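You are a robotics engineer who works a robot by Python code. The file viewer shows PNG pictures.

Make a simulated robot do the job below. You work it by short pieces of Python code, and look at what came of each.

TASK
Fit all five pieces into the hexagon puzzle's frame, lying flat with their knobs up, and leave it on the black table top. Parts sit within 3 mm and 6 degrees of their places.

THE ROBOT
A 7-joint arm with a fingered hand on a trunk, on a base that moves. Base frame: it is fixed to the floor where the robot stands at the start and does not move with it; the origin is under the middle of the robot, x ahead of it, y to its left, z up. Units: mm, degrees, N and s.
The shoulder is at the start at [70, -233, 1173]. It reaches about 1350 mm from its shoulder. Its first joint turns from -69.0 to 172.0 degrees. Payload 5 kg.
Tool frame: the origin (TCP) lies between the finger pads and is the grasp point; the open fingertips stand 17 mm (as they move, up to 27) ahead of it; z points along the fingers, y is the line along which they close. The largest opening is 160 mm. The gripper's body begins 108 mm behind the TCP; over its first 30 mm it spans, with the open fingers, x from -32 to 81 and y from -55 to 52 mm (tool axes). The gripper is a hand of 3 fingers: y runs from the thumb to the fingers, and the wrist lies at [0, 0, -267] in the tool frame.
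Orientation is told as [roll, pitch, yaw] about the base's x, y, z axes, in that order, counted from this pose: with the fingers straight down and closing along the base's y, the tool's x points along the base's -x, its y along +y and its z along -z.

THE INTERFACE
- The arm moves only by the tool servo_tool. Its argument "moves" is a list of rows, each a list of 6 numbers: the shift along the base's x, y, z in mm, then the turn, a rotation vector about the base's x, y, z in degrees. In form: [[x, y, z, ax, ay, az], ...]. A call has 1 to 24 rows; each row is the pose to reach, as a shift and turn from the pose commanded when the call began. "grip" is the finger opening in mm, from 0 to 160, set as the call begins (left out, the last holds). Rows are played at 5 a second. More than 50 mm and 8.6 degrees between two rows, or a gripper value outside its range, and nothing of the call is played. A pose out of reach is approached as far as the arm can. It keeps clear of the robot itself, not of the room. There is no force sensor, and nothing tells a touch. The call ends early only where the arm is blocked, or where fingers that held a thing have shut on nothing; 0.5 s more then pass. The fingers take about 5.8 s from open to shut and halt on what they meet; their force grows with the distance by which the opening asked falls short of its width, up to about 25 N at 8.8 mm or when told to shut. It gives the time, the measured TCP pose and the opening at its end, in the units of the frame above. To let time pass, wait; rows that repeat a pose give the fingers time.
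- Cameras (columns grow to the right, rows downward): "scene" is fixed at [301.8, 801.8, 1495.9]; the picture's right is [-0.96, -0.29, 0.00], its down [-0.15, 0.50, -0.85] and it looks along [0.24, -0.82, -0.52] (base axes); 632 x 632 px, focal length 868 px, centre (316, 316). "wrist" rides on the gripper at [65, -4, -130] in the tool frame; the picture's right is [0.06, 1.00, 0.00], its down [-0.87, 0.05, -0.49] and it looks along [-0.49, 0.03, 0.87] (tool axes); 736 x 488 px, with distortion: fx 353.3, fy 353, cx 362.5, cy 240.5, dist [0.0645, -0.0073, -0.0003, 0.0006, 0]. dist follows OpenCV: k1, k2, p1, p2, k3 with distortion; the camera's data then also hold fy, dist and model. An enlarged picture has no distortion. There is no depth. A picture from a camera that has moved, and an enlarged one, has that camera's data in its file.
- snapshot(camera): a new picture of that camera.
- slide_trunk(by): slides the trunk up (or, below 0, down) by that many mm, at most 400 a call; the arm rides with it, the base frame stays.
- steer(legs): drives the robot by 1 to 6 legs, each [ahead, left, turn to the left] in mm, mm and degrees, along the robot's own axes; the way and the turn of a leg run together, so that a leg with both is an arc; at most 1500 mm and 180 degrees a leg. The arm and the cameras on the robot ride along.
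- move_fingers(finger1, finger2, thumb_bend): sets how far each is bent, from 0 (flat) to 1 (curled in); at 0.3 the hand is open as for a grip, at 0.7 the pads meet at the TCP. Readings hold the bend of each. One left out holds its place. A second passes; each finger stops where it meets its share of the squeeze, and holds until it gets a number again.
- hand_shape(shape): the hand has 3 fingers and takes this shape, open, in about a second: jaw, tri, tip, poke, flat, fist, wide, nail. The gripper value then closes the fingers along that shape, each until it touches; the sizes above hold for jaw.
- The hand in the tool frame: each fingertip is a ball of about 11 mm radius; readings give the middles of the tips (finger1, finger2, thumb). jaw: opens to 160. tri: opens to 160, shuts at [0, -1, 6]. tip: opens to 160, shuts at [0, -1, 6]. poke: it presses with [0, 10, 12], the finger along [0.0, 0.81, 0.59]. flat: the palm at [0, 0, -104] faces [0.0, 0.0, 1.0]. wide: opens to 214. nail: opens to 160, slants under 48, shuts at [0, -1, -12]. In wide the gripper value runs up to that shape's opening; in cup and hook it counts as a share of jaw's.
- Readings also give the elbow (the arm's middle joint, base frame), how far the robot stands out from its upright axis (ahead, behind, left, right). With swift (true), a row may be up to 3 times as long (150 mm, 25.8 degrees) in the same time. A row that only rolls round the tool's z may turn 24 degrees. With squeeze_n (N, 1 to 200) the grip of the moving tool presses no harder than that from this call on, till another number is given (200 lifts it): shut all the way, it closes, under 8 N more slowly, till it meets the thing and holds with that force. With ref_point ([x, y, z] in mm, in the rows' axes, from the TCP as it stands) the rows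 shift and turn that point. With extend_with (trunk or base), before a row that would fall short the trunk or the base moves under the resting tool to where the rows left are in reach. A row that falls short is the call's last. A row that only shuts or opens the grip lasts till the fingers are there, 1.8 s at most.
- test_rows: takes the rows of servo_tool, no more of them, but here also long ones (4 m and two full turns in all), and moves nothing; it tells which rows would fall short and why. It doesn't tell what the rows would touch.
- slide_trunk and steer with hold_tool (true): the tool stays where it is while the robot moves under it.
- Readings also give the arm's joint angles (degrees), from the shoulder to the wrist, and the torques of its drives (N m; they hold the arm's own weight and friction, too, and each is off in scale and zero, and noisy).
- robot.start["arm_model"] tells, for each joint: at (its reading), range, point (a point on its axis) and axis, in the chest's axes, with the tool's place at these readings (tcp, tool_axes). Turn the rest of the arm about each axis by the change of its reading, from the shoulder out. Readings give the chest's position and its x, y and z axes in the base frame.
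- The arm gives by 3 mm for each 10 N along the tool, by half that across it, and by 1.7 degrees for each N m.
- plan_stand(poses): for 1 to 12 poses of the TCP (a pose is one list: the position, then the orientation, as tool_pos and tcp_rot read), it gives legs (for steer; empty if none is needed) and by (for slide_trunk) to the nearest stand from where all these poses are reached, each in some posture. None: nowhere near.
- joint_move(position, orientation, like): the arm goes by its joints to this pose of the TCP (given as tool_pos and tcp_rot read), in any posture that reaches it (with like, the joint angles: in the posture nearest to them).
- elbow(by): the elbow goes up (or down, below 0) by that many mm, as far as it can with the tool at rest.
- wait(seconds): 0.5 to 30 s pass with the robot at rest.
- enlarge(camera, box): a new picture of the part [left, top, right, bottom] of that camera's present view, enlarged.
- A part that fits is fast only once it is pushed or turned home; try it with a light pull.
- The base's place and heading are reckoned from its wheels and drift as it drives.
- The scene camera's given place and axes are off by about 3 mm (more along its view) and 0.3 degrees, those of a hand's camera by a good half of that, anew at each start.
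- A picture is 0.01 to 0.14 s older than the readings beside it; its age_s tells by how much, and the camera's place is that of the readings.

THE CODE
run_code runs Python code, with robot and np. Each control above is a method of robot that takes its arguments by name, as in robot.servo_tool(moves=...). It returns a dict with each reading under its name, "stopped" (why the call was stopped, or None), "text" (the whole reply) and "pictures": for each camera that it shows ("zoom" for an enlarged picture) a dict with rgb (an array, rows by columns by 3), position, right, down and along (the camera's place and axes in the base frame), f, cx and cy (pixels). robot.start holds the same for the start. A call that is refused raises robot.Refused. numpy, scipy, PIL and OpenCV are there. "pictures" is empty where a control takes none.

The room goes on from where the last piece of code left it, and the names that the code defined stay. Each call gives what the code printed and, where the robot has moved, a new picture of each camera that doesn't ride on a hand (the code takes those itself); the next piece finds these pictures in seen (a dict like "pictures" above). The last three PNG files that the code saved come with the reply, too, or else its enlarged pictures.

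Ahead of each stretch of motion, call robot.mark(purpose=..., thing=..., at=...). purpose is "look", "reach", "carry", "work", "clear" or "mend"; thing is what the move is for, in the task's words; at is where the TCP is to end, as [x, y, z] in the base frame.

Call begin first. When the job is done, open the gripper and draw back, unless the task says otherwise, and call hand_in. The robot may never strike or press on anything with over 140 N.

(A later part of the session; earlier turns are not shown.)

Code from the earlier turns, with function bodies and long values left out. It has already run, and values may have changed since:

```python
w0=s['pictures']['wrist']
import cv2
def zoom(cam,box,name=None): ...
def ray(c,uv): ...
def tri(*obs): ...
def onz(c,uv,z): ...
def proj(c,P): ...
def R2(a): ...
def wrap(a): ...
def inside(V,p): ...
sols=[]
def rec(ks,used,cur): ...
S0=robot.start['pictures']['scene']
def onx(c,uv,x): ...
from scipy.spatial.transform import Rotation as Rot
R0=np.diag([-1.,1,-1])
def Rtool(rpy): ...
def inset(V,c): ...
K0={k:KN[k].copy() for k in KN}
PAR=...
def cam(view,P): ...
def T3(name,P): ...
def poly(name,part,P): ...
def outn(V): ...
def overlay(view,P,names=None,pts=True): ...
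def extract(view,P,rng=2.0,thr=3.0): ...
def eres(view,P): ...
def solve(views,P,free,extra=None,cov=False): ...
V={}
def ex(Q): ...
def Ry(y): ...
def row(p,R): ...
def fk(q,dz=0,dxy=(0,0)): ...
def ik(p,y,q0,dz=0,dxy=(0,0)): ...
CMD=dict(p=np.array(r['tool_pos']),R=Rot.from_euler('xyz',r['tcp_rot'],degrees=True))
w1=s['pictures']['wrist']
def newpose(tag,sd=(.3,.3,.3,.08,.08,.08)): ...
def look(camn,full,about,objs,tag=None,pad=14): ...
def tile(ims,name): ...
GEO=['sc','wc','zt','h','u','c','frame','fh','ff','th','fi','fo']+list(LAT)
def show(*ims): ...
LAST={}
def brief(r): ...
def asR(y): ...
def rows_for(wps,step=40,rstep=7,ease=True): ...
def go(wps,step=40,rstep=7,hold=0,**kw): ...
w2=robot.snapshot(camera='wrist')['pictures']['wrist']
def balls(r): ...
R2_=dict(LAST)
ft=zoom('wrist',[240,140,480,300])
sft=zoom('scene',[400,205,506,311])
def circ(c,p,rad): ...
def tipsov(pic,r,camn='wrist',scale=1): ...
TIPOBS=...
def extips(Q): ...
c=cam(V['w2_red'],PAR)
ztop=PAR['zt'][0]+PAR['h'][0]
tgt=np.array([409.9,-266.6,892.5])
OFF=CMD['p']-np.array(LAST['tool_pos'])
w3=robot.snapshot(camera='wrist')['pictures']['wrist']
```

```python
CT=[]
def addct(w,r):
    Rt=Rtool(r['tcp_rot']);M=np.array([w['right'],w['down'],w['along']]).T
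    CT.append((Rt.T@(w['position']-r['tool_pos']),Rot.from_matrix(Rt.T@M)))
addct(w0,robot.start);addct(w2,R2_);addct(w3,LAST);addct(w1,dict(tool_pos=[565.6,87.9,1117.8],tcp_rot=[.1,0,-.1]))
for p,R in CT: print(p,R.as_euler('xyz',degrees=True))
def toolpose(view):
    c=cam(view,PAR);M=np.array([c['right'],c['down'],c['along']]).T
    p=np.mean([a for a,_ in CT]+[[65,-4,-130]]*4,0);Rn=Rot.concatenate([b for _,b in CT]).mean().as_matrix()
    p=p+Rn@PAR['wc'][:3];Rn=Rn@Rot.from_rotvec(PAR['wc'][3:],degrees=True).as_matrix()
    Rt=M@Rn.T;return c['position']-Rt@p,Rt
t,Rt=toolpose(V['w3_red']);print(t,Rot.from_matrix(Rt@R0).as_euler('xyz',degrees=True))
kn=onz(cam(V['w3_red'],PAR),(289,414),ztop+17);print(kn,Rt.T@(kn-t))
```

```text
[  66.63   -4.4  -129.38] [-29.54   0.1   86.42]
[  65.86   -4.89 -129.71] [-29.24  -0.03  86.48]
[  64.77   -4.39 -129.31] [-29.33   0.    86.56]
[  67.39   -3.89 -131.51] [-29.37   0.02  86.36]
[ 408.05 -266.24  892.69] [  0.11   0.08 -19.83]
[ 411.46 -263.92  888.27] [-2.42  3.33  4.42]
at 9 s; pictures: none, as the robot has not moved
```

```python
r=go([(CMD['p']+[1.9,-0.5,0],-20)],hold=4,grip=0,squeeze_n=10)
w4=robot.snapshot(camera='wrist')['pictures']['wrist'];newpose('p4',(.7,.7,.7,.12,.12,.12));addct(w4,LAST)
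v=look('wrist',w4,['red'],['red'],'p4',pad=30)
sv=dict(c=zoom('scene',[400,245,506,351]),cam='scene',objs=['red'])
show(overlay(v,PAR),overlay(sv,PAR))
```

```text
5 rows; cmd [ 413.   -267.58  891.94] [  0.   0. -20.]
t 9.7 stop None pos [413.2, -266.4, 890.8] rot [0.1, 0.0, -19.8] gap 4.6 
 tips [[14.5, 12.0, 6.0], [-15.1, 8.9, 6.2], [0.4, -14.8, 3.6]] bend [0.69, 0.71, 0.68] 
 q [127.8, 49.8, -125.6, 137.1, -69.5, 12.1, 101.8] tq [27.42, -16.01, 11.36, -4.34, 0.79, 0.01, -0.33] elbow [267.2, -640.2, 1392.3] chest [-118.1, -4.9, 1171.5]
at 10 s; pictures: scene, i9.png
```

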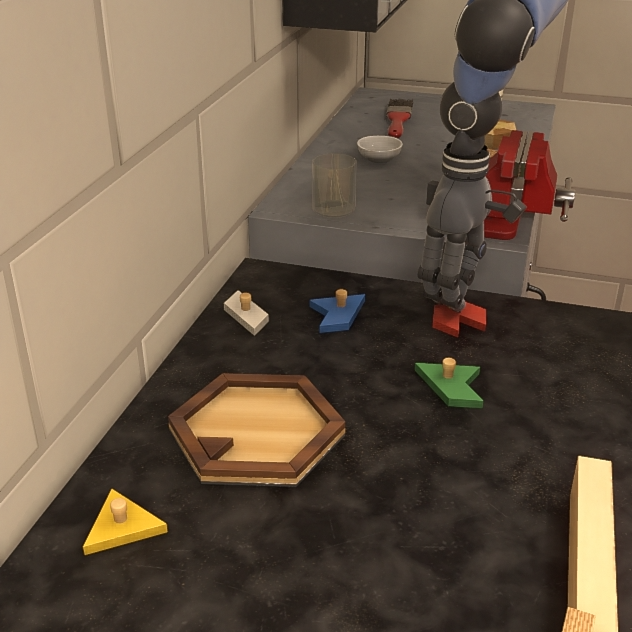

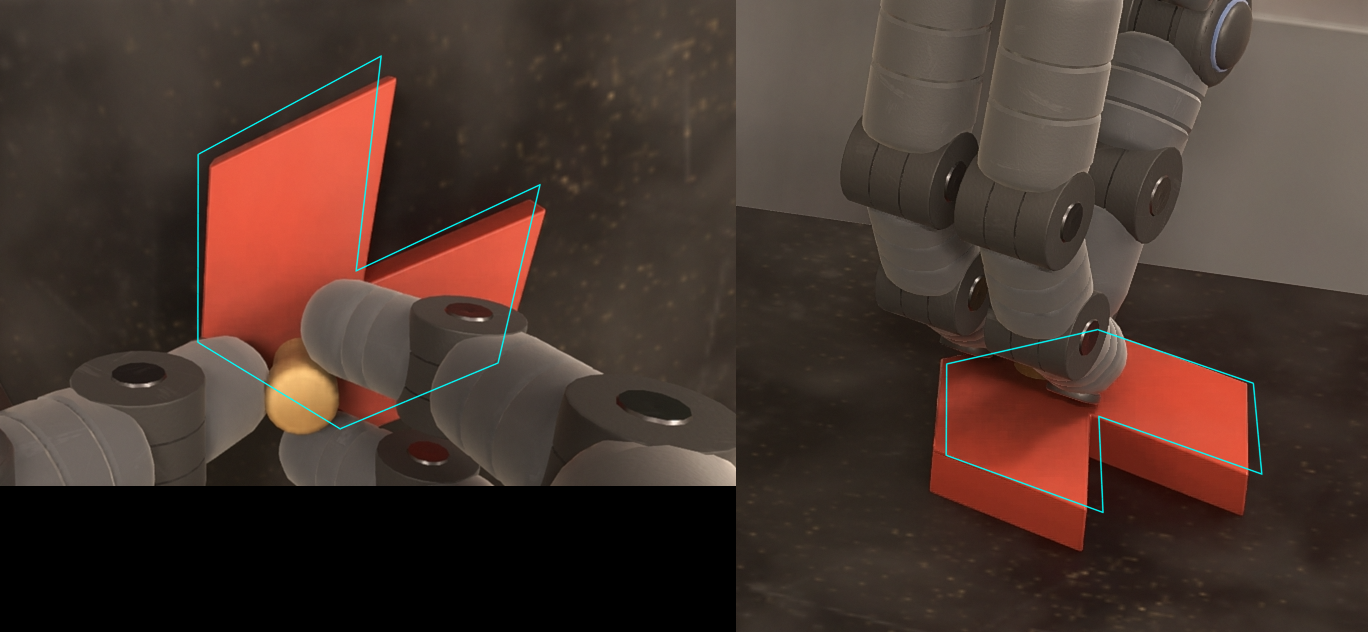

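```python
def fitpts(items,free):
    def e(Q): return np.concatenate([(proj(cam(v,Q),poly(n,'top',Q)[list(ob)])-np.array(list(ob.values()))).ravel()/1.5 for v,n,ob in items])
    return solve([],PAR,free,e)
def refine(views,free,rs=(1.5,.8,.6),extra=None):
    for i,rg in enumerate(rs):
        for v in views: extract(v,PAR,rg)
        c=solve(views,PAR,free,extra,cov=i==len(rs)-1)
    print('cost',c)
n='red@h4';PAR[n]=np.r_[PAR['red'],ztop,0,0];v['objs']=[n];sv['objs']=[n];v['balls']=sv['balls']=balls(LAST)
fitpts([(v,n,{2:(211,165),3:(396,79),5:(545,209)}),(sv,n,{0:(941-736,359),2:(1246-736,382),3:(1248-736,472),4:(1090-736,415),5:(1086-736,509),6:(934-736,449)})],[n,'p4'])
refine([v,sv],[n,'p4'])
show(overlay(v,PAR),overlay(sv,PAR))
def inhand(v,n):
    t,Rt=toolpose(v);R,p=T3(n,PAR);Rh=Rt@R0
    return Rh.T@(p-t),Rot.from_matrix(Rh.T@R)
a,b=inhand(v,n);print(a,b.as_euler('zxy',degrees=True))
```

```text
red@h4 [ 411.56 -265.63 -142.7   871.9    -0.41   -0.17] +- [0.12 0.73 0.19 0.48 0.2  0.32]
p4 [-1.33 -0.29 -0.1   0.01  0.03  0.1 ] +- [0.38 0.67 0.46 0.12 0.12 0.16]
cost 6.851649751392723
[  0.49   1.   -20.52] [-122.99   -0.39   -0.36]
at 10 s; pictures: i10.png
```

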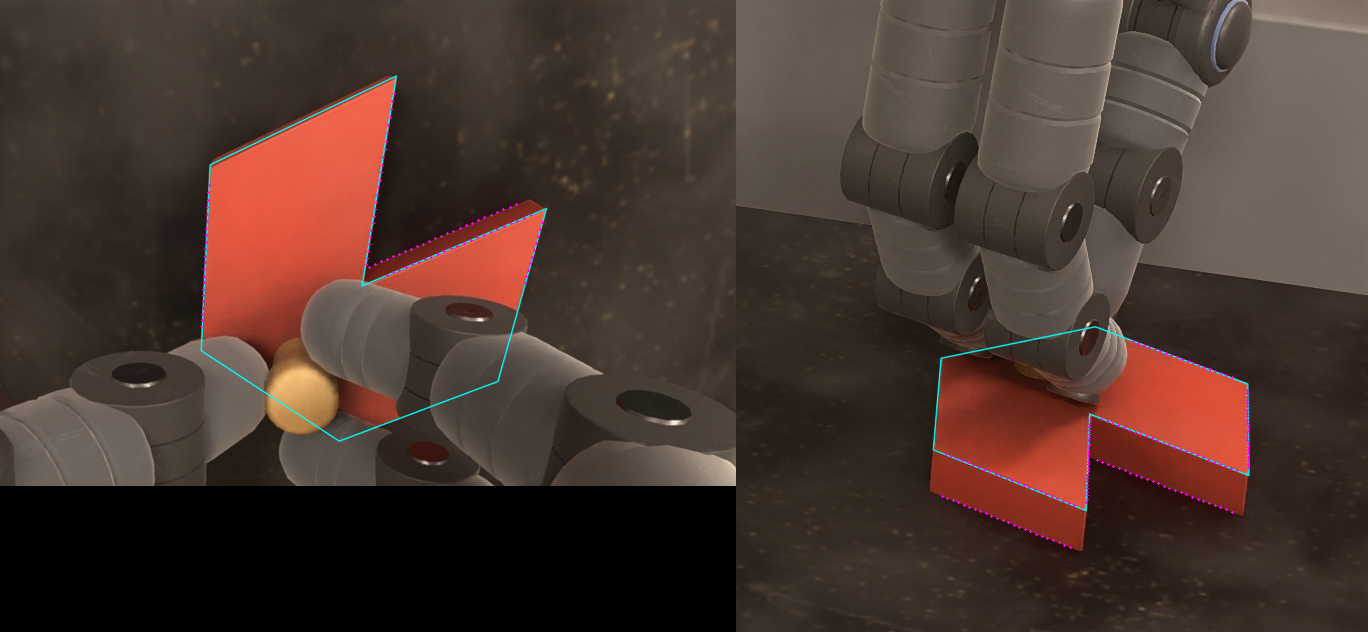

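```python
SOL={k:next((s[k][1],s[k][2]) for s in sols if s[k][1]==r_) for k,r_ in dict(yellow=2,white=1,blue=3,red=4,green=1).items()}
def target(k,fr='frame'):
    q=PAR[fr];r_,t=SOL[k]
    return np.r_[q[:2]+PAR['u'][0]*R2(q[2])@(R2(60*r_)@K0[k]+t),PAR['zt'][0]+PAR['ff'][0]+PAR['h'][0]],wrap(q[2]+60*r_)
def tool_for(k,ih,dz=0):
    p,th=target(k);y=wrap(th-ih[1].as_euler('zxy',degrees=True)[0]);return p-Ry(y).apply(ih[0])+[0,0,dz],y
IH=inhand(v,n);V['w4']=v;V['s4']=sv
p,y=tool_for('red',IH);print(p,y,target('red'))
robot.mark(purpose='carry',thing='red puzzle piece',at=p.tolist())
def carry(p,y,zc=958,dz=18,step=36,rstep=7):
    a=CMD['p'].copy();y0=CMD['R'].as_euler('xyz',degrees=True)[2]
    mix=lambda f,z:(np.r_[a[:2]+f*(p-a)[:2],z],y0+f*(y-y0))
    return go([mix(0,a[2]+25),mix(.15,zc),mix(.88,zc),mix(1,p[2]+dz+14),mix(1,p[2]+dz)],step=step,rstep=rstep,hold=2)
r=carry(p,y)
def held(k,tag,others=(),ih=None):
    ih=ih or IH
    w=robot.snapshot(camera='wrist')['pictures']['wrist'];newpose('p'+tag,(.9,.9,.9,.12,.12,.12));addct(w,LAST)
    n=k+'@h'+tag;t,Rt=toolpose(dict(c=w,cam='wrist'));Rh=Rot.from_matrix(Rt@R0);p=t+Rh.apply(ih[0]);e=(Rh*ih[1]).as_euler('zxy',degrees=True)
    PAR[n]=np.array([p[0],p[1],e[0],p[2],e[1],e[2]])
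    objs=[n]+list(others)
    vs=[look('wrist',w,[n],objs,'p'+tag,pad=35),look('scene',S0,[n],objs)]
    if others: vs+=[look('wrist',w,[others[0]],objs,'p'+tag,pad=8)]
    for v in vs: v['balls']=balls(LAST)
    return n,vs,w
n,vs,w=held('red','5',['frame'])
show(overlay(vs[0],PAR),overlay(vs[1],PAR));show(overlay(vs[2],PAR),w['rgb'])
```

```text
[650.51  68.7  904.08] 16.88449781643439 (array([650.69,  69.8 , 883.55]), np.float64(-106.10348404452168))
16 rows; cmd [650.51  68.7  922.08] [ 0.    0.   16.88]
t 12.7 stop stopped in row 12: the held thing left the tool; the commanded pose is now the measured one pos [622.5, 30.7, 958.6] rot [0.0, 0.0, 12.7] gap 0.1 
 tips [[14.8, 4.5, 5.4], [-15.7, 5.3, 5.0], [-0.1, -6.6, 3.0]] bend [0.72, 0.72, 0.71] 
 q [122.8, 13.5, -118.7, 100.6, -64.4, 27.5, 72.5] tq [38.66, 2.48, 12.05, -8.49, 0.72, -0.27, -0.24] elbow [419.0, -331.9, 1458.6] chest [-117.2, -1.7, 1173.0]
time: 12.7
tool_pos: [622.5, 30.7, 958.6]
tcp_rot: [0.0, 0.0, 12.7]
finger_gap: 0.1
shape: tri
bend: [0.72, 0.72, 0.71]
fingertips: [[14.8, 4.5, 5.4], [-15.7, 5.3, 5.0], [-0.1, -6.6, 3.0]]
joint angles: [122.8, 13.5, -118.7, 100.6, -64.4, 27.5, 72.5]
joint torques: [38.66, 2.48, 12.05, -8.49, 0.72, -0.27, -0.24]
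elbow: [419.0, -331.9, 1458.6]
joints allow a turn about the tool's z of: [100.0, -260.0]
trunk travel left (down, up): [-562.0, 378.0]
robot x, y, heading: [-124.5, 5.9, -0.5]
stands out: [798.0, 280.0, 280.0, 420.0]
chest position: [-117.2, -1.7, 1173.0]
chest axes: [[1.0, -0.0015, -0.0045], [0.0015, 1.0, 0.0026], [0.0045, -0.0026, 1.0]]
stopped in row 12: the held thing left the tool; the commanded pose is now the measured one
at 13 s; pictures: scene, i11.png, i12.png
```

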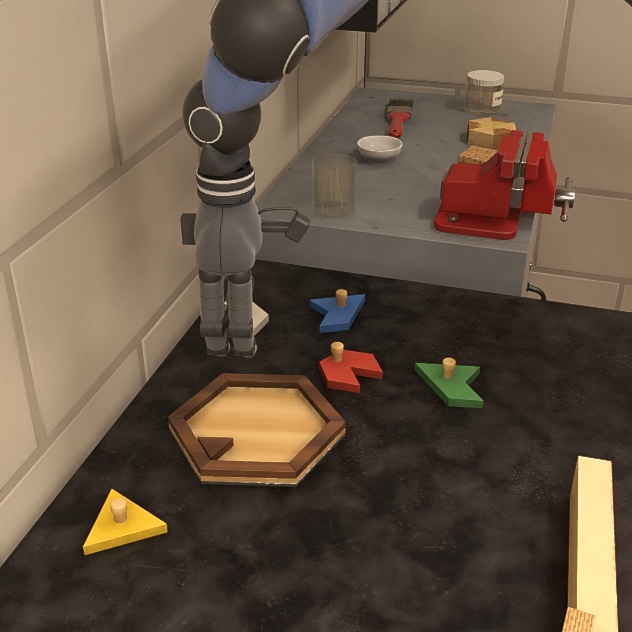

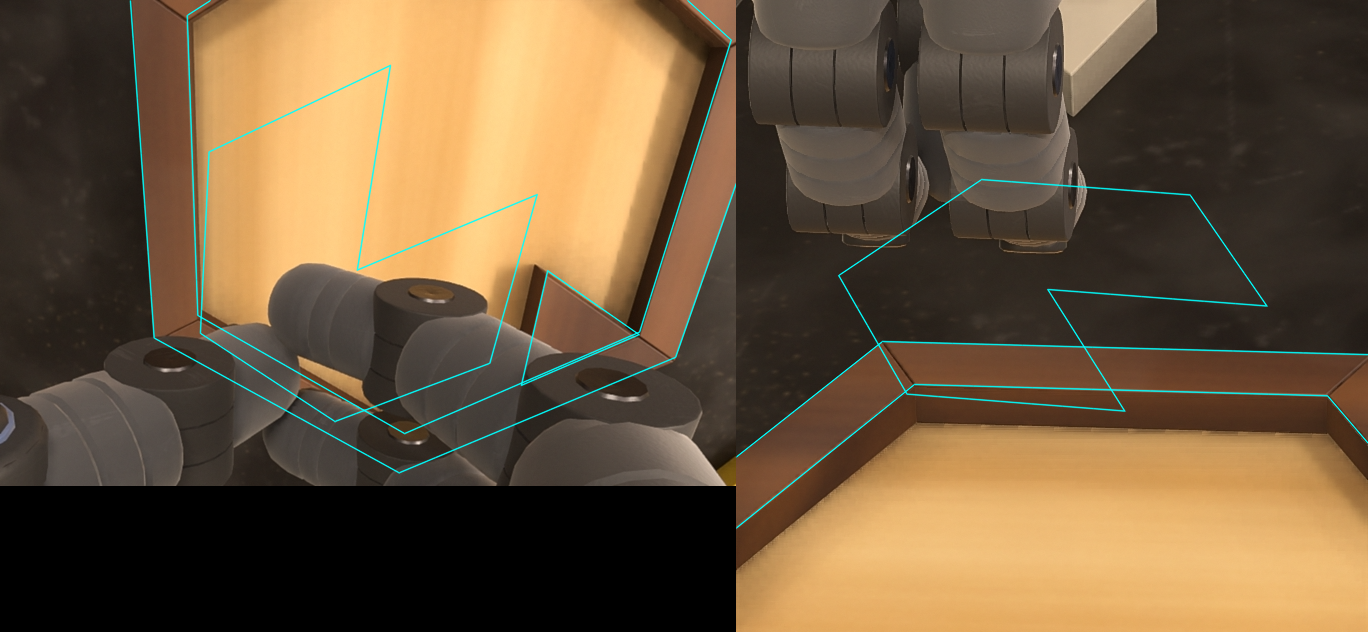

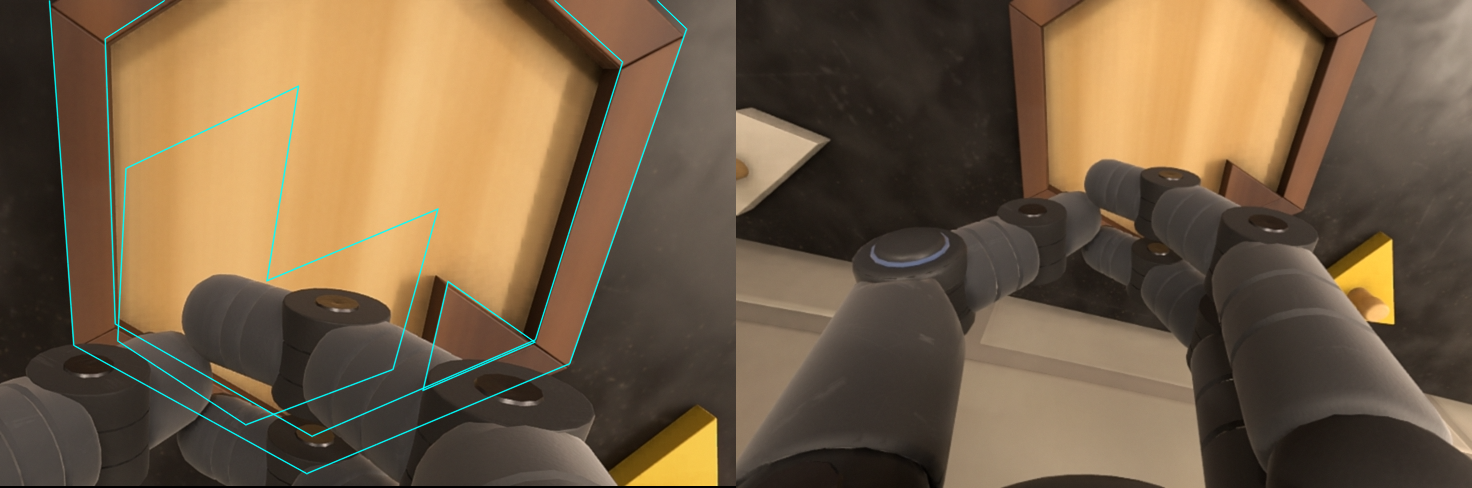

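```python
CMD=dict(p=np.array(LAST['tool_pos']),R=Rot.from_euler('xyz',LAST['tcp_rot'],degrees=True))
V['w5_frame']=vs[2];vs[2]['objs']=['frame'];refine([vs[2]],['p5'])
n='red@t2';kn=onz(cam(dict(c=S0,cam='scene'),PAR),(337,360),ztop);PAR[n]=np.array([kn[0],kn[1],-115.]);print(kn)
sv=look('scene',S0,[n],[n])
chk=[look('scene',S0,[k],[k]) for k in ('green','blue')]
show(overlay(sv,PAR));show(*[overlay(c,PAR) for c in chk])
show(tipsov(zoom('wrist',[270,140,450,300]),LAST),cv2.resize(V['w4']['c']['rgb'][260:486,170:450],None,fx=2.5,fy=2.5,interpolation=cv2.INTER_CUBIC))
```

```text
p5 [-1.15 -0.29  0.01 -0.04  0.06  0.14] +- [0.54 0.44 0.21 0.11 0.12 0.09]
cost 7.236012891482869
[531.94 -88.4  871.27]
at 13 s; pictures: i13.png, i14.png, i15.png
```

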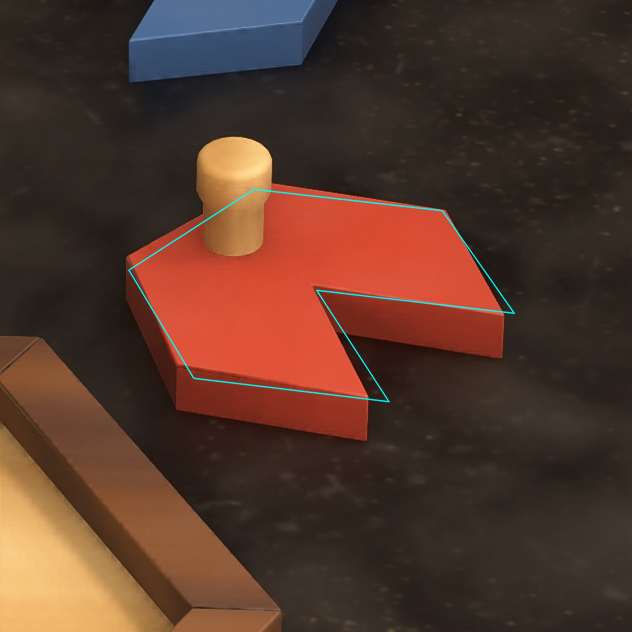

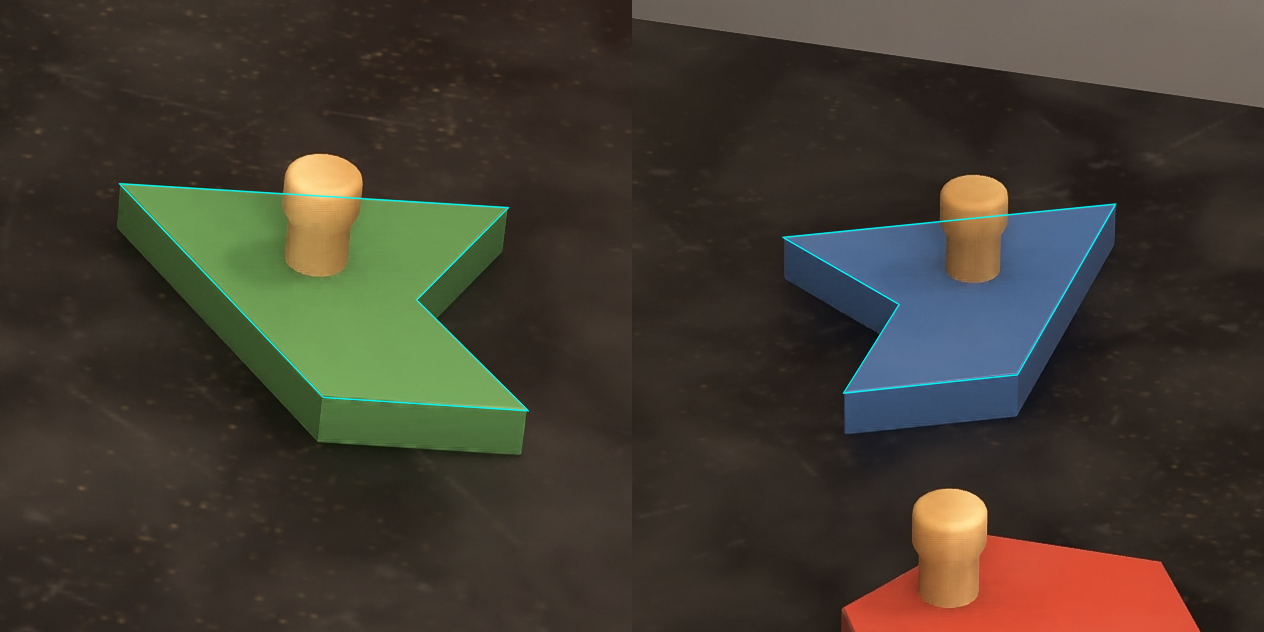

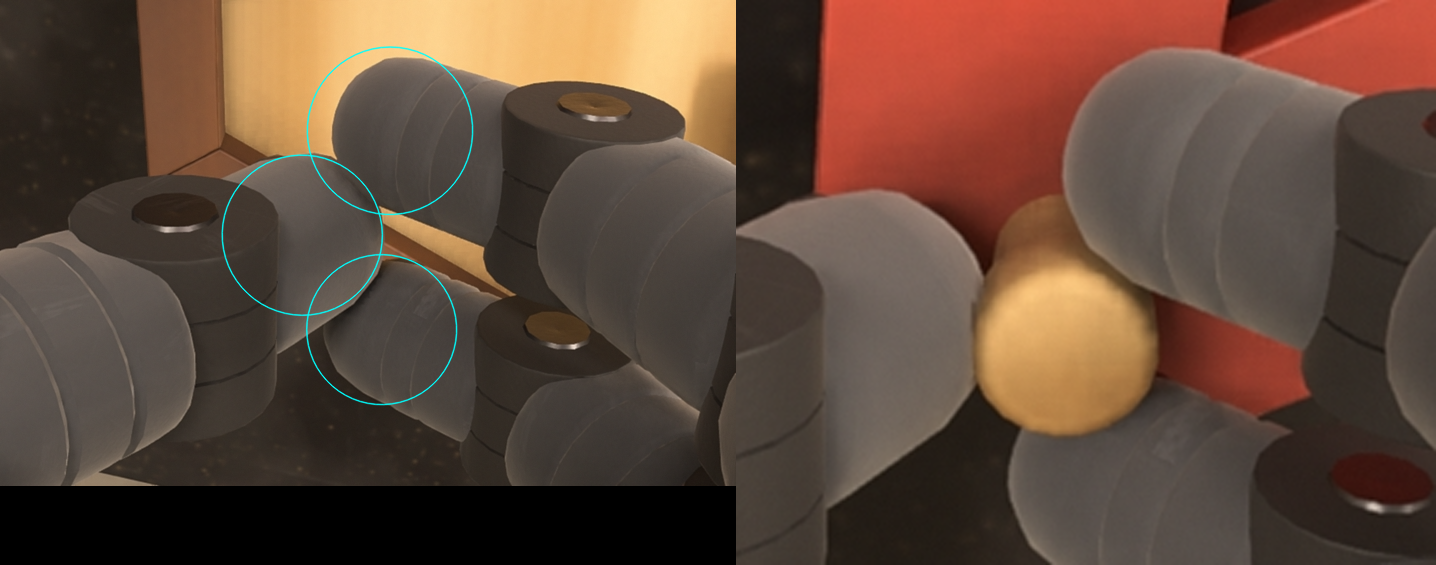

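```python
fitpts([(sv,n,{0:(127,257),2:(446,211),3:(504,314),4:(314,286),5:(368,398),6:(177,365)})],[n]);refine([sv],[n]);V['s_red2']=sv
t,Rt=toolpose(V['w4']);c=cam(V['s4'],PAR)
for uv,x in (((342,398),14.5),((362,403),8.5),((322,392),20.5),((362,403),20.5),((322,392),8.5)):
    o,d=ray(c,uv);o=Rt.T@(o-t);d=Rt.T@d;print(uv,o+d*(x-o[0])/d[0])
t,Rt=toolpose(V['w5_frame']);c=cam(vs[1],PAR);print(t)
for uv in ((1002-736,252),(1066-736,252),(844-736,246),(906-736,246)):
    o,d=ray(c,uv);o=Rt.T@(o-t);d=Rt.T@d;print(uv,[o+d*(y-o[1])/d[1] for y in (5,10,15,20)])
show(cv2.resize(V['s4']['c']['rgb'][250:450,130:430],None,fx=3,fy=3,interpolation=cv2.INTER_CUBIC),cv2.resize(sft['rgb'][180:480,100:520],None,fx=2,fy=2,interpolation=cv2.INTER_CUBIC))
```

```text
red@t2 [ 532.85  -91.79 -119.11] +- [0.11 0.12 0.21]
cost 5.621037360379695
(342, 398) [14.5  12.24 19.78]
(362, 403) [  8.5  -11.86  35.  ]
(322, 392) [20.5  35.89  4.57]
(362, 403) [20.5  13.92 18.19]
(322, 392) [ 8.5  10.7  21.01]
[620.69  31.74 958.26]
(266, 252) [array([ 7.77,  5.  , 19.61]), array([ 8.59, 10.  , 16.17]), array([ 9.42, 15.  , 12.74]), array([10.24, 20.  ,  9.3 ])]
(330, 252) [array([20.2 ,  5.  , 19.05]), array([20.95, 10.  , 15.62]), array([21.7 , 15.  , 12.19]), array([22.45, 20.  ,  8.76])]
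(108, 246) [array([-22.96,   5.  ,  19.57]), array([-21.94,  10.  ,  16.14]), array([-20.93,  15.  ,  12.71]), array([-19.92,  20.  ,   9.27])]
(170, 246) [array([-10.86,   5.  ,  19.04]), array([-9.92, 10.  , 15.61]), array([-8.98, 15.  , 12.17]), array([-8.04, 20.  ,  8.74])]
at 13 s; pictures: i16.png
```

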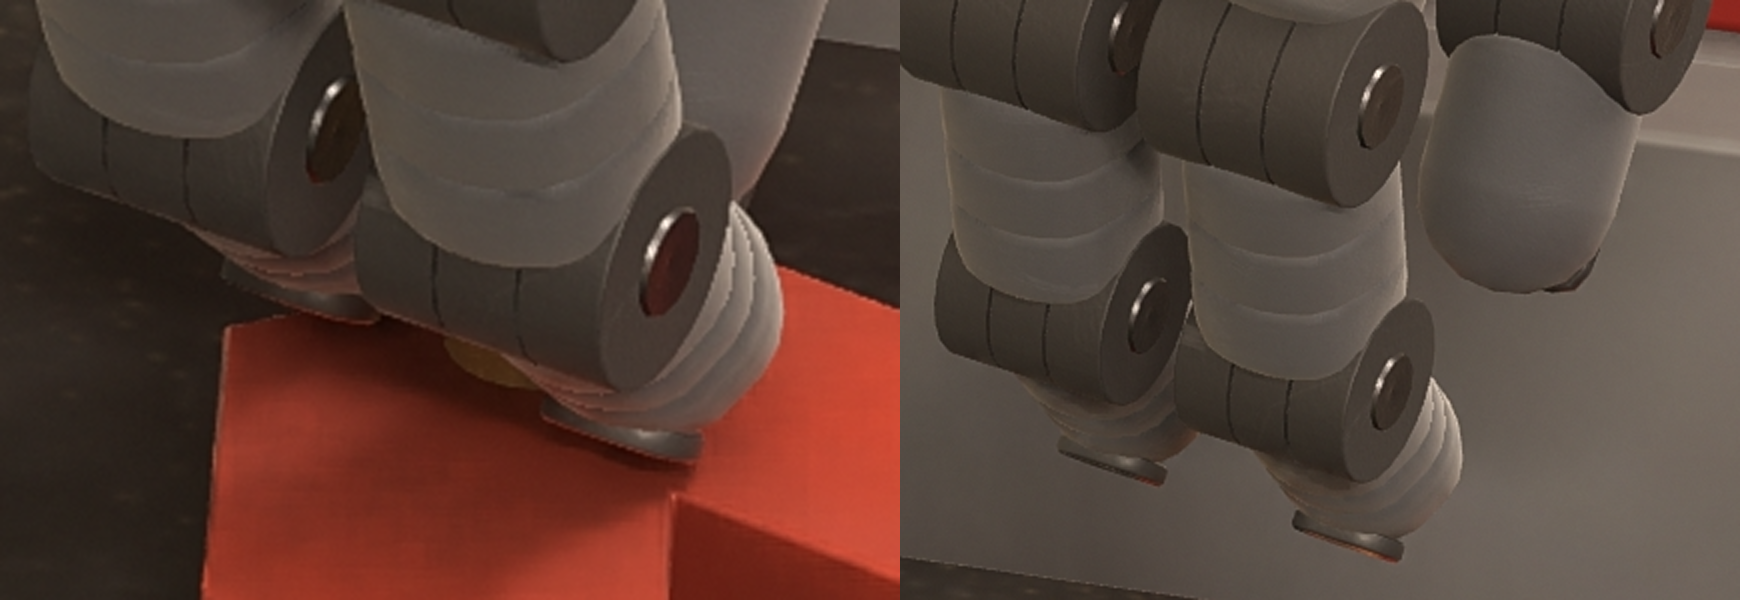

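```python
KOFF={'red':R2(140.48)@(np.array([411.0,-263.9])-PAR['red'][:2])}
def knob(n):
    q=PAR[n];return q[:2]+R2(q[2])@KOFF[n.split('@')[0]]
def graspat(n,y,dz=20): return np.r_[knob(n)-R2(y)@[0,3.8],ztop+dz]
g=graspat('red@t2',5);print(g)
robot.mark(purpose='mend',thing='red puzzle piece',at=g.tolist())
r=go([(g+[1,0,52],5)],step=36,grip=3.2,squeeze_n=7,hold=1)
def overpiece(n,tag,others=()):
    w=robot.snapshot(camera='wrist')['pictures']['wrist'];newpose('p'+tag,(.9,.9,.9,.12,.12,.12));addct(w,LAST)
    v=look('wrist',w,[n],[n],'p'+tag);v['balls']=balls(LAST);V['w'+tag]=v
    refine([v],['p'+tag],rs=(3.5,1.5,.7));t,Rt=toolpose(v)
    print('tool by picture',t,Rot.from_matrix(Rt@R0).as_euler('xyz',degrees=True),'cmd',CMD['p'],'knob in tool',Rt.T@(np.r_[knob(n),ztop]-t))
    return v,w,t
v,w,t=overpiece('red@t2','6');show(overlay(v,PAR),w['rgb'])
```

```text
[533.4  -93.9  891.27]
6 rows; cmd [534.4  -93.9  943.27] [0. 0. 5.]
t 14.2 stop None pos [534.5, -91.5, 942.3] rot [0.3, 0.1, 4.9] gap 3.1 
 tips [[14.6, 12.7, 6.2], [-14.5, 11.5, 7.5], [0.2, -14.2, 4.7]] bend [0.69, 0.69, 0.69] 
 q [125.2, 27.9, -119.6, 118.5, -65.1, 21.3, 82.3] tq [33.75, -4.13, 11.76, -6.32, 0.48, -0.14, -0.44] elbow [374.0, -467.6, 1452.1] chest [-117.5, -3.1, 1173.1]
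p6 [-0.46 -0.95  0.18  0.02  0.02  0.01] +- [0.43 0.42 0.33 0.11 0.11 0.1 ]
cost 3.518023085647302
tool by picture [533.6  -93.27 942.19] [0.19 0.04 5.03] cmd [534.4  -93.9  943.27] knob in tool [ 0.2   2.95 70.94]
at 14 s; pictures: scene, i17.png
```

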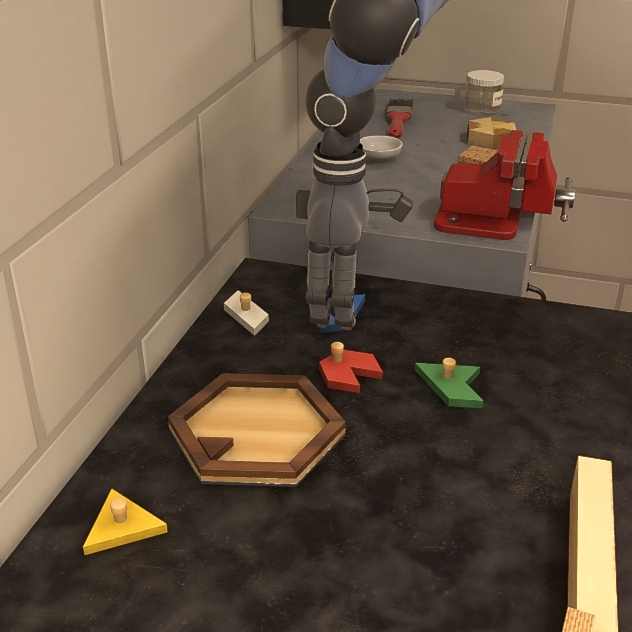

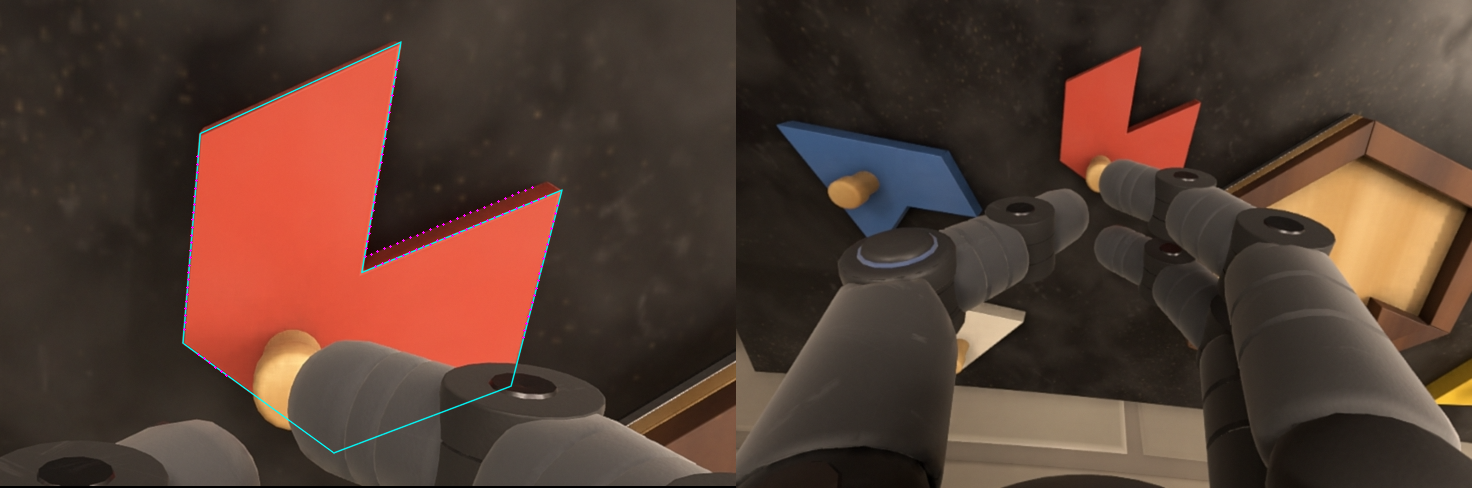

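```python
w6=w
def crop(w,s=5):
    im=cv2.resize(w['rgb'][150:290,300:440],None,fx=s,fy=s,interpolation=cv2.INTER_CUBIC)
    for x in range(0,140,10): im[::6,x*s]=(0,255,255);im[x*s,::6]=(0,255,255)
    return im
show(crop(w4),crop(w6))
```

```text
at 14 s; pictures: i18.png
```

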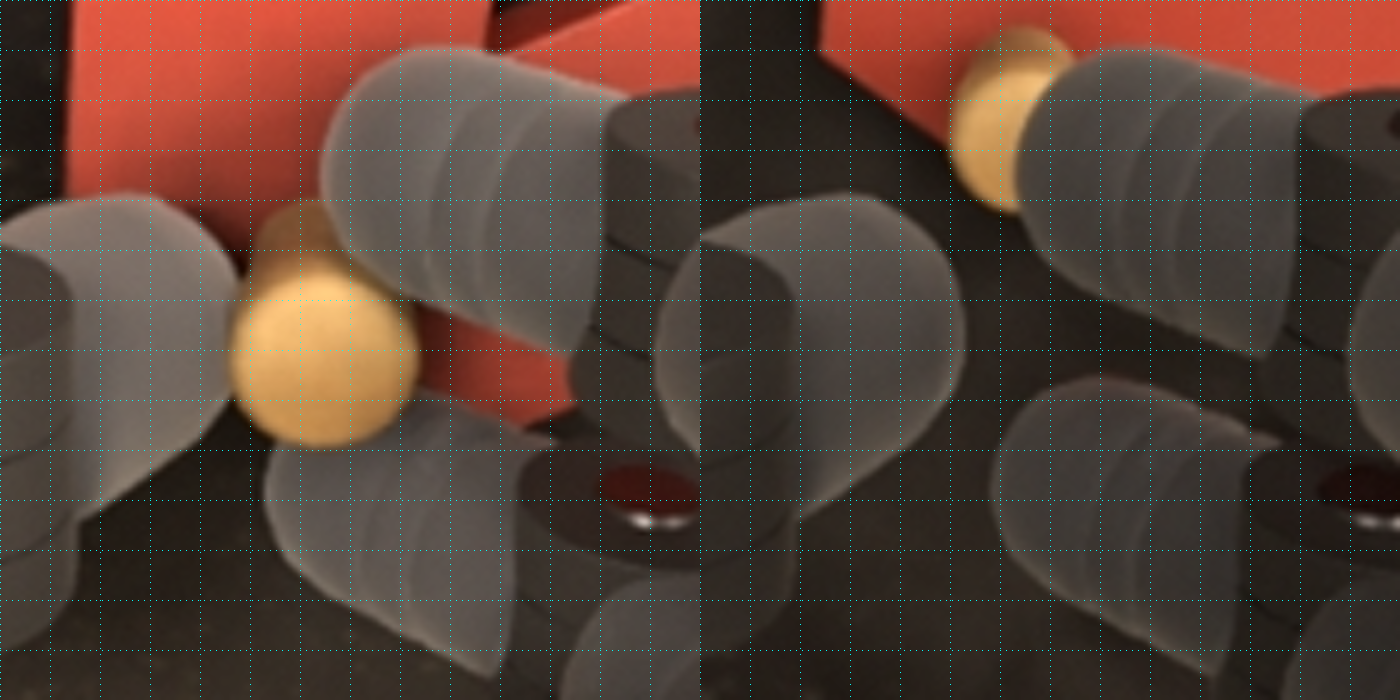

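```python
r=go([([533.8,-94.0,891.0],5)],step=12,grip=22,hold=1)
v,w,t=overpiece('red@t2','7');show(overlay(v,PAR),overlay(look('scene',S0,['red@t2'],['red@t2']),PAR))
```

```text
6 rows; cmd [533.8 -94.  891. ] [0. 0. 5.]
t 15.5 stop None pos [532.1, -93.8, 890.9] rot [0.2, 0.2, 4.9] gap 21.5 
 tips [[15.4, 20.5, 6.0], [-15.4, 21.1, 5.7], [0.3, -22.5, 4.8]] bend [0.65, 0.65, 0.65] 
 q [121.5, 27.3, -121.3, 118.9, -63.2, 16.9, 82.9] tq [35.08, -3.66, 13.41, -5.97, 0.61, 0.09, -0.3] elbow [398.3, -463.6, 1423.4] chest [-117.3, -3.1, 1172.9]
p7 [-0.78 -1.7   0.31  0.    0.02  0.05] +- [0.37 0.33 0.29 0.12 0.12 0.12]
cost 3.4422526755268423
tool by picture [532.32 -92.98 891.16] [0.19 0.12 5.  ] cmd [533.8 -94.  891. ] knob in tool [-1.03  2.73 19.9 ]
at 16 s; pictures: scene, i19.png
```

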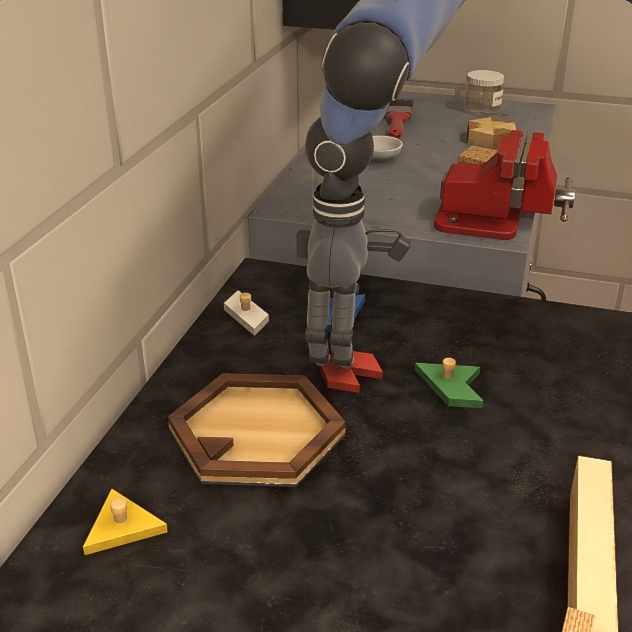

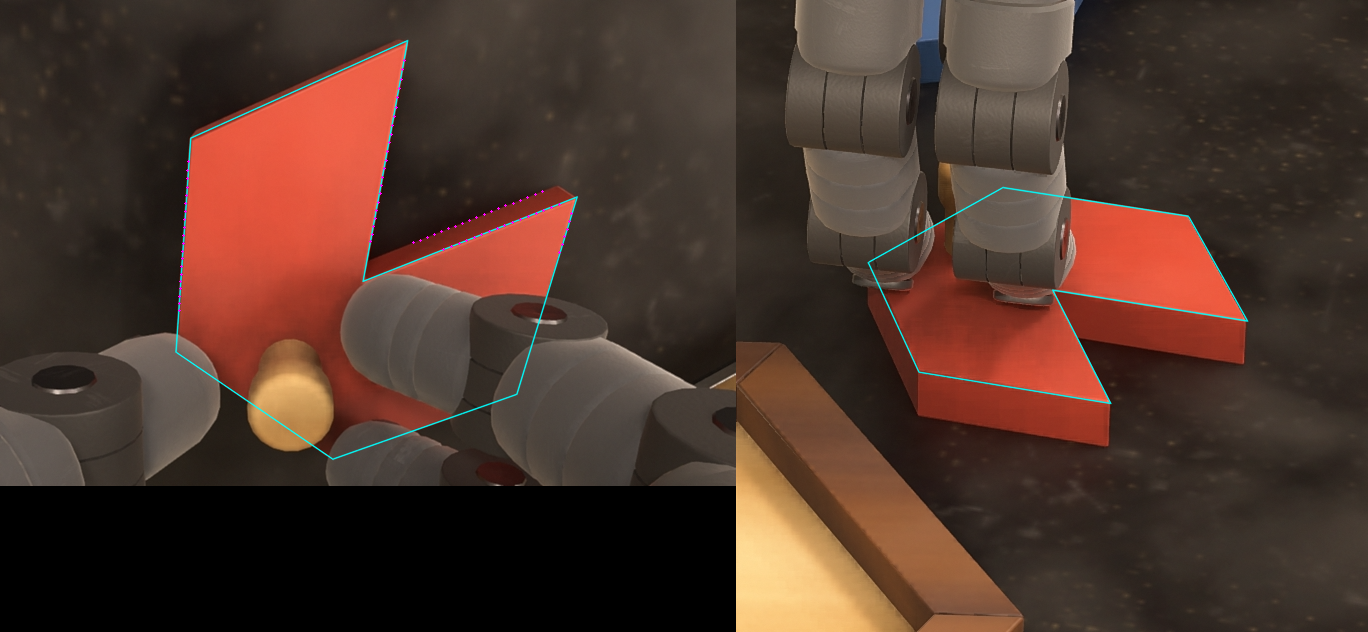

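```python
r=go([(CMD['p']+[-0.4,0,0],5)],hold=3,grip=2.5,squeeze_n=10)
R_,p_=T3('red@t2',PAR);IH=inhand(v,'red@t2')
n,vs,w8=held('red','8')
refine(vs,[n,'p8'],rs=(2.5,1.2,.6));IH=inhand(vs[0],n);print(IH[0],IH[1].as_euler('zxy',degrees=True))
show(overlay(vs[0],PAR),overlay(vs[1],PAR));show(crop(w4),crop(w8))
```

```text
4 rows; cmd [533.4 -94.  891. ] [0. 0. 5.]
t 17.5 stop None pos [532.0, -93.7, 890.4] rot [0.2, 0.2, 4.9] gap 5.7 
 tips [[14.4, 7.3, 5.0], [-14.8, 11.1, 6.4], [0.9, -15.6, 3.2]] bend [0.71, 0.7, 0.68] 
 q [121.4, 27.3, -121.3, 118.9, -63.1, 16.8, 82.9] tq [35.4, -2.12, 11.82, -4.33, 0.54, -0.01, -0.26] elbow [398.3, -463.6, 1423.4] chest [-117.4, -3.1, 1172.8]
red@h8 [ 535.04  -94.53 -124.46  869.45   -0.27   -0.62] +- [0.41 1.75 0.23 1.33 0.19 0.42]
p8 [ 0.42  0.19  0.14  0.01 -0.02 -0.  ] +- [0.83 0.9  0.9  0.12 0.12 0.12]
cost 2.095128551586779
[  1.28  -3.44 -21.11] [-129.42   -0.52   -0.65]
at 18 s; pictures: scene, i20.png, i21.png
```

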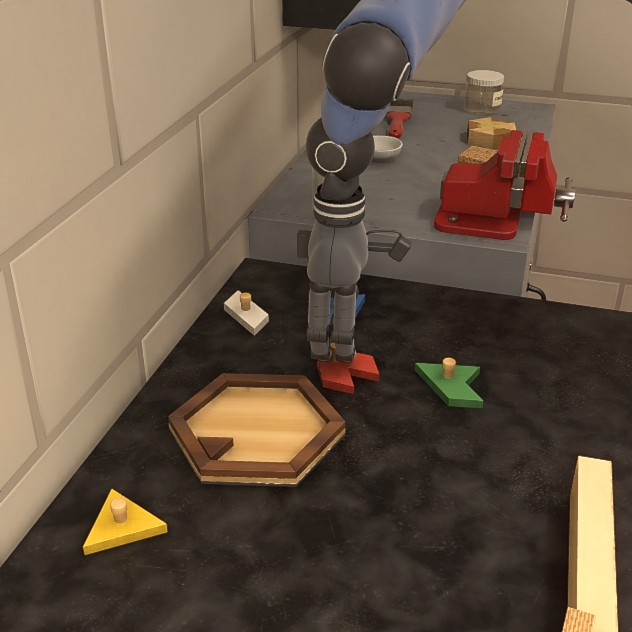

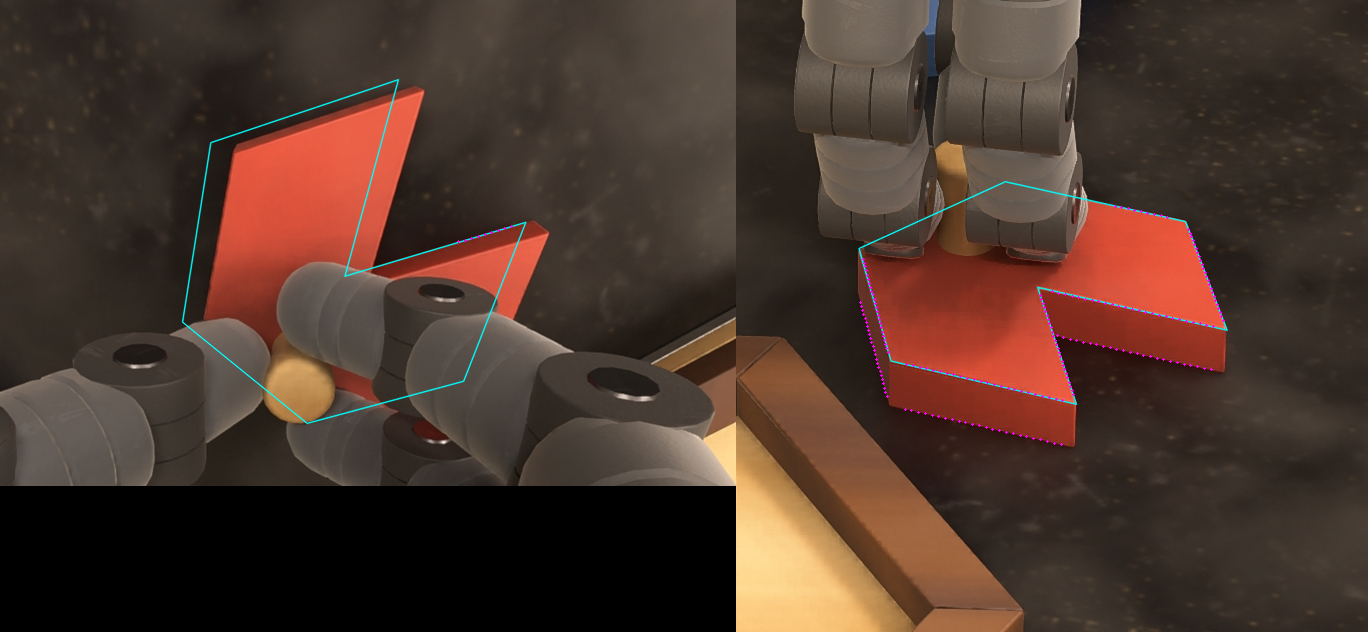

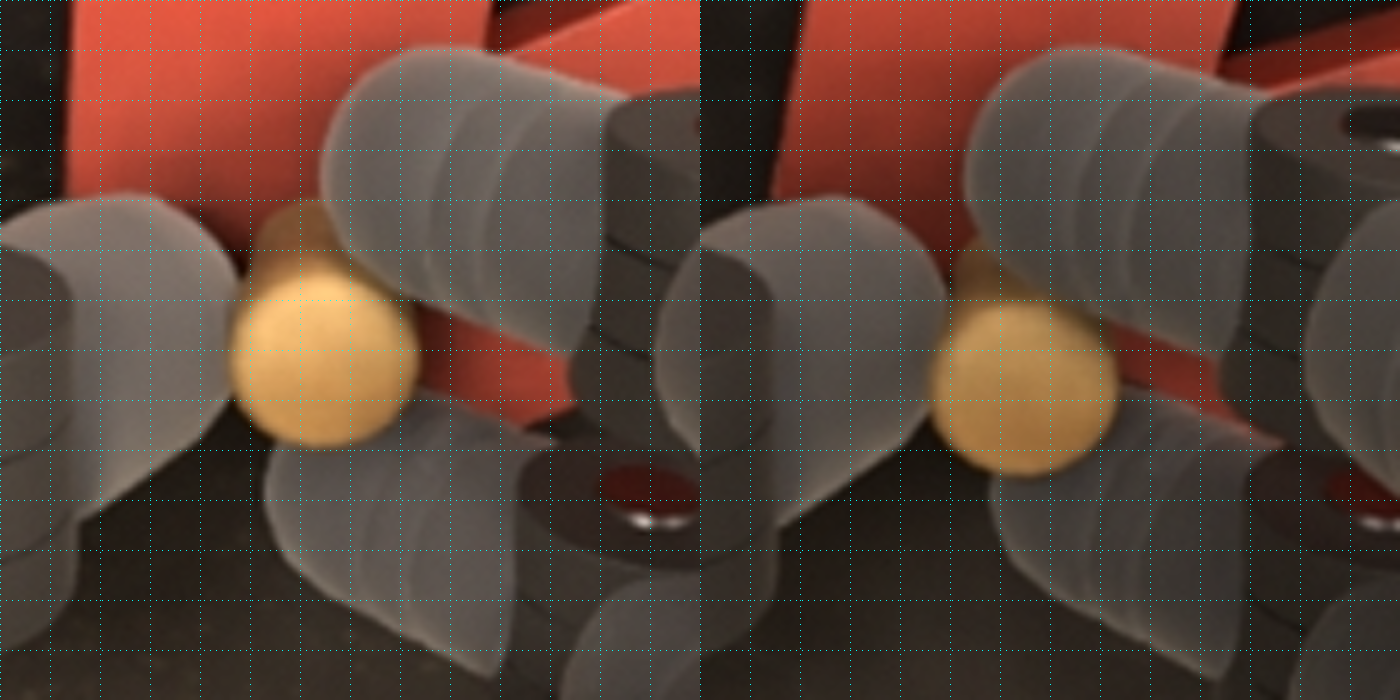

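```python
fitpts([(vs[0],n,{2:(234,152),3:(424,92),5:(549,233)}),(vs[1],n,{0:(859-736,248),2:(1186-736,222),3:(1227-736,329),4:(1038-736,287),5:(1076-736,404),6:(891-736,361)})],[n,'p8'])
refine(vs,[n,'p8']);IH=inhand(vs[0],n);print(IH[0],IH[1].as_euler('zxy',degrees=True))
r=go([(CMD['p']+[0,0,7],5)],step=4,hold=4,squeeze_n=4)
n,vs,w9=held('red','9')
refine(vs,[n,'p9'],rs=(2.5,1.2,.6));IH9=inhand(vs[0],n);print(IH9[0],IH9[1].as_euler('zxy',degrees=True))
show(overlay(vs[0],PAR),overlay(vs[1],PAR));show(crop(w8),crop(w9))
```

```text
red@h8 [ 534.24  -91.48 -124.66  871.69   -0.11   -0.65] +- [0.27 1.09 0.19 0.84 0.18 0.37]
p8 [-0.83 -1.88  0.21 -0.    0.01  0.08] +- [0.45 1.09 0.77 0.12 0.12 0.14]
cost 6.729022896803011
[  2.24   1.55 -18.93] [-129.69   -0.36   -0.73]
6 rows; cmd [533.4 -94.  898. ] [0. 0. 5.]
t 18.8 stop None pos [532.8, -93.4, 896.2] rot [0.2, 0.2, 4.9] gap 4.7 
 tips [[14.3, 8.9, 5.8], [-14.9, 11.6, 5.7], [-0.2, -15.6, 5.2]] bend [0.71, 0.69, 0.68] 
 q [121.9, 27.4, -121.0, 119.0, -63.5, 17.3, 82.9] tq [35.66, -2.07, 11.77, -5.97, 0.62, -0.18, -0.51] elbow [393.5, -464.6, 1427.8] chest [-117.4, -3.1, 1172.8]
red@h9 [ 534.29  -93.01 -126.08  876.52    0.24   -1.88] +- [0.29 1.23 0.19 0.93 0.18 0.37]
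p9 [-1.02 -2.14  0.31 -0.    0.01  0.07] +- [0.47 1.22 0.84 0.12 0.12 0.14]
cost 6.913912338923725
[  2.47   1.88 -19.47] [-131.1    -0.1    -2.11]
at 19 s; pictures: scene, i22.png, i23.png
```

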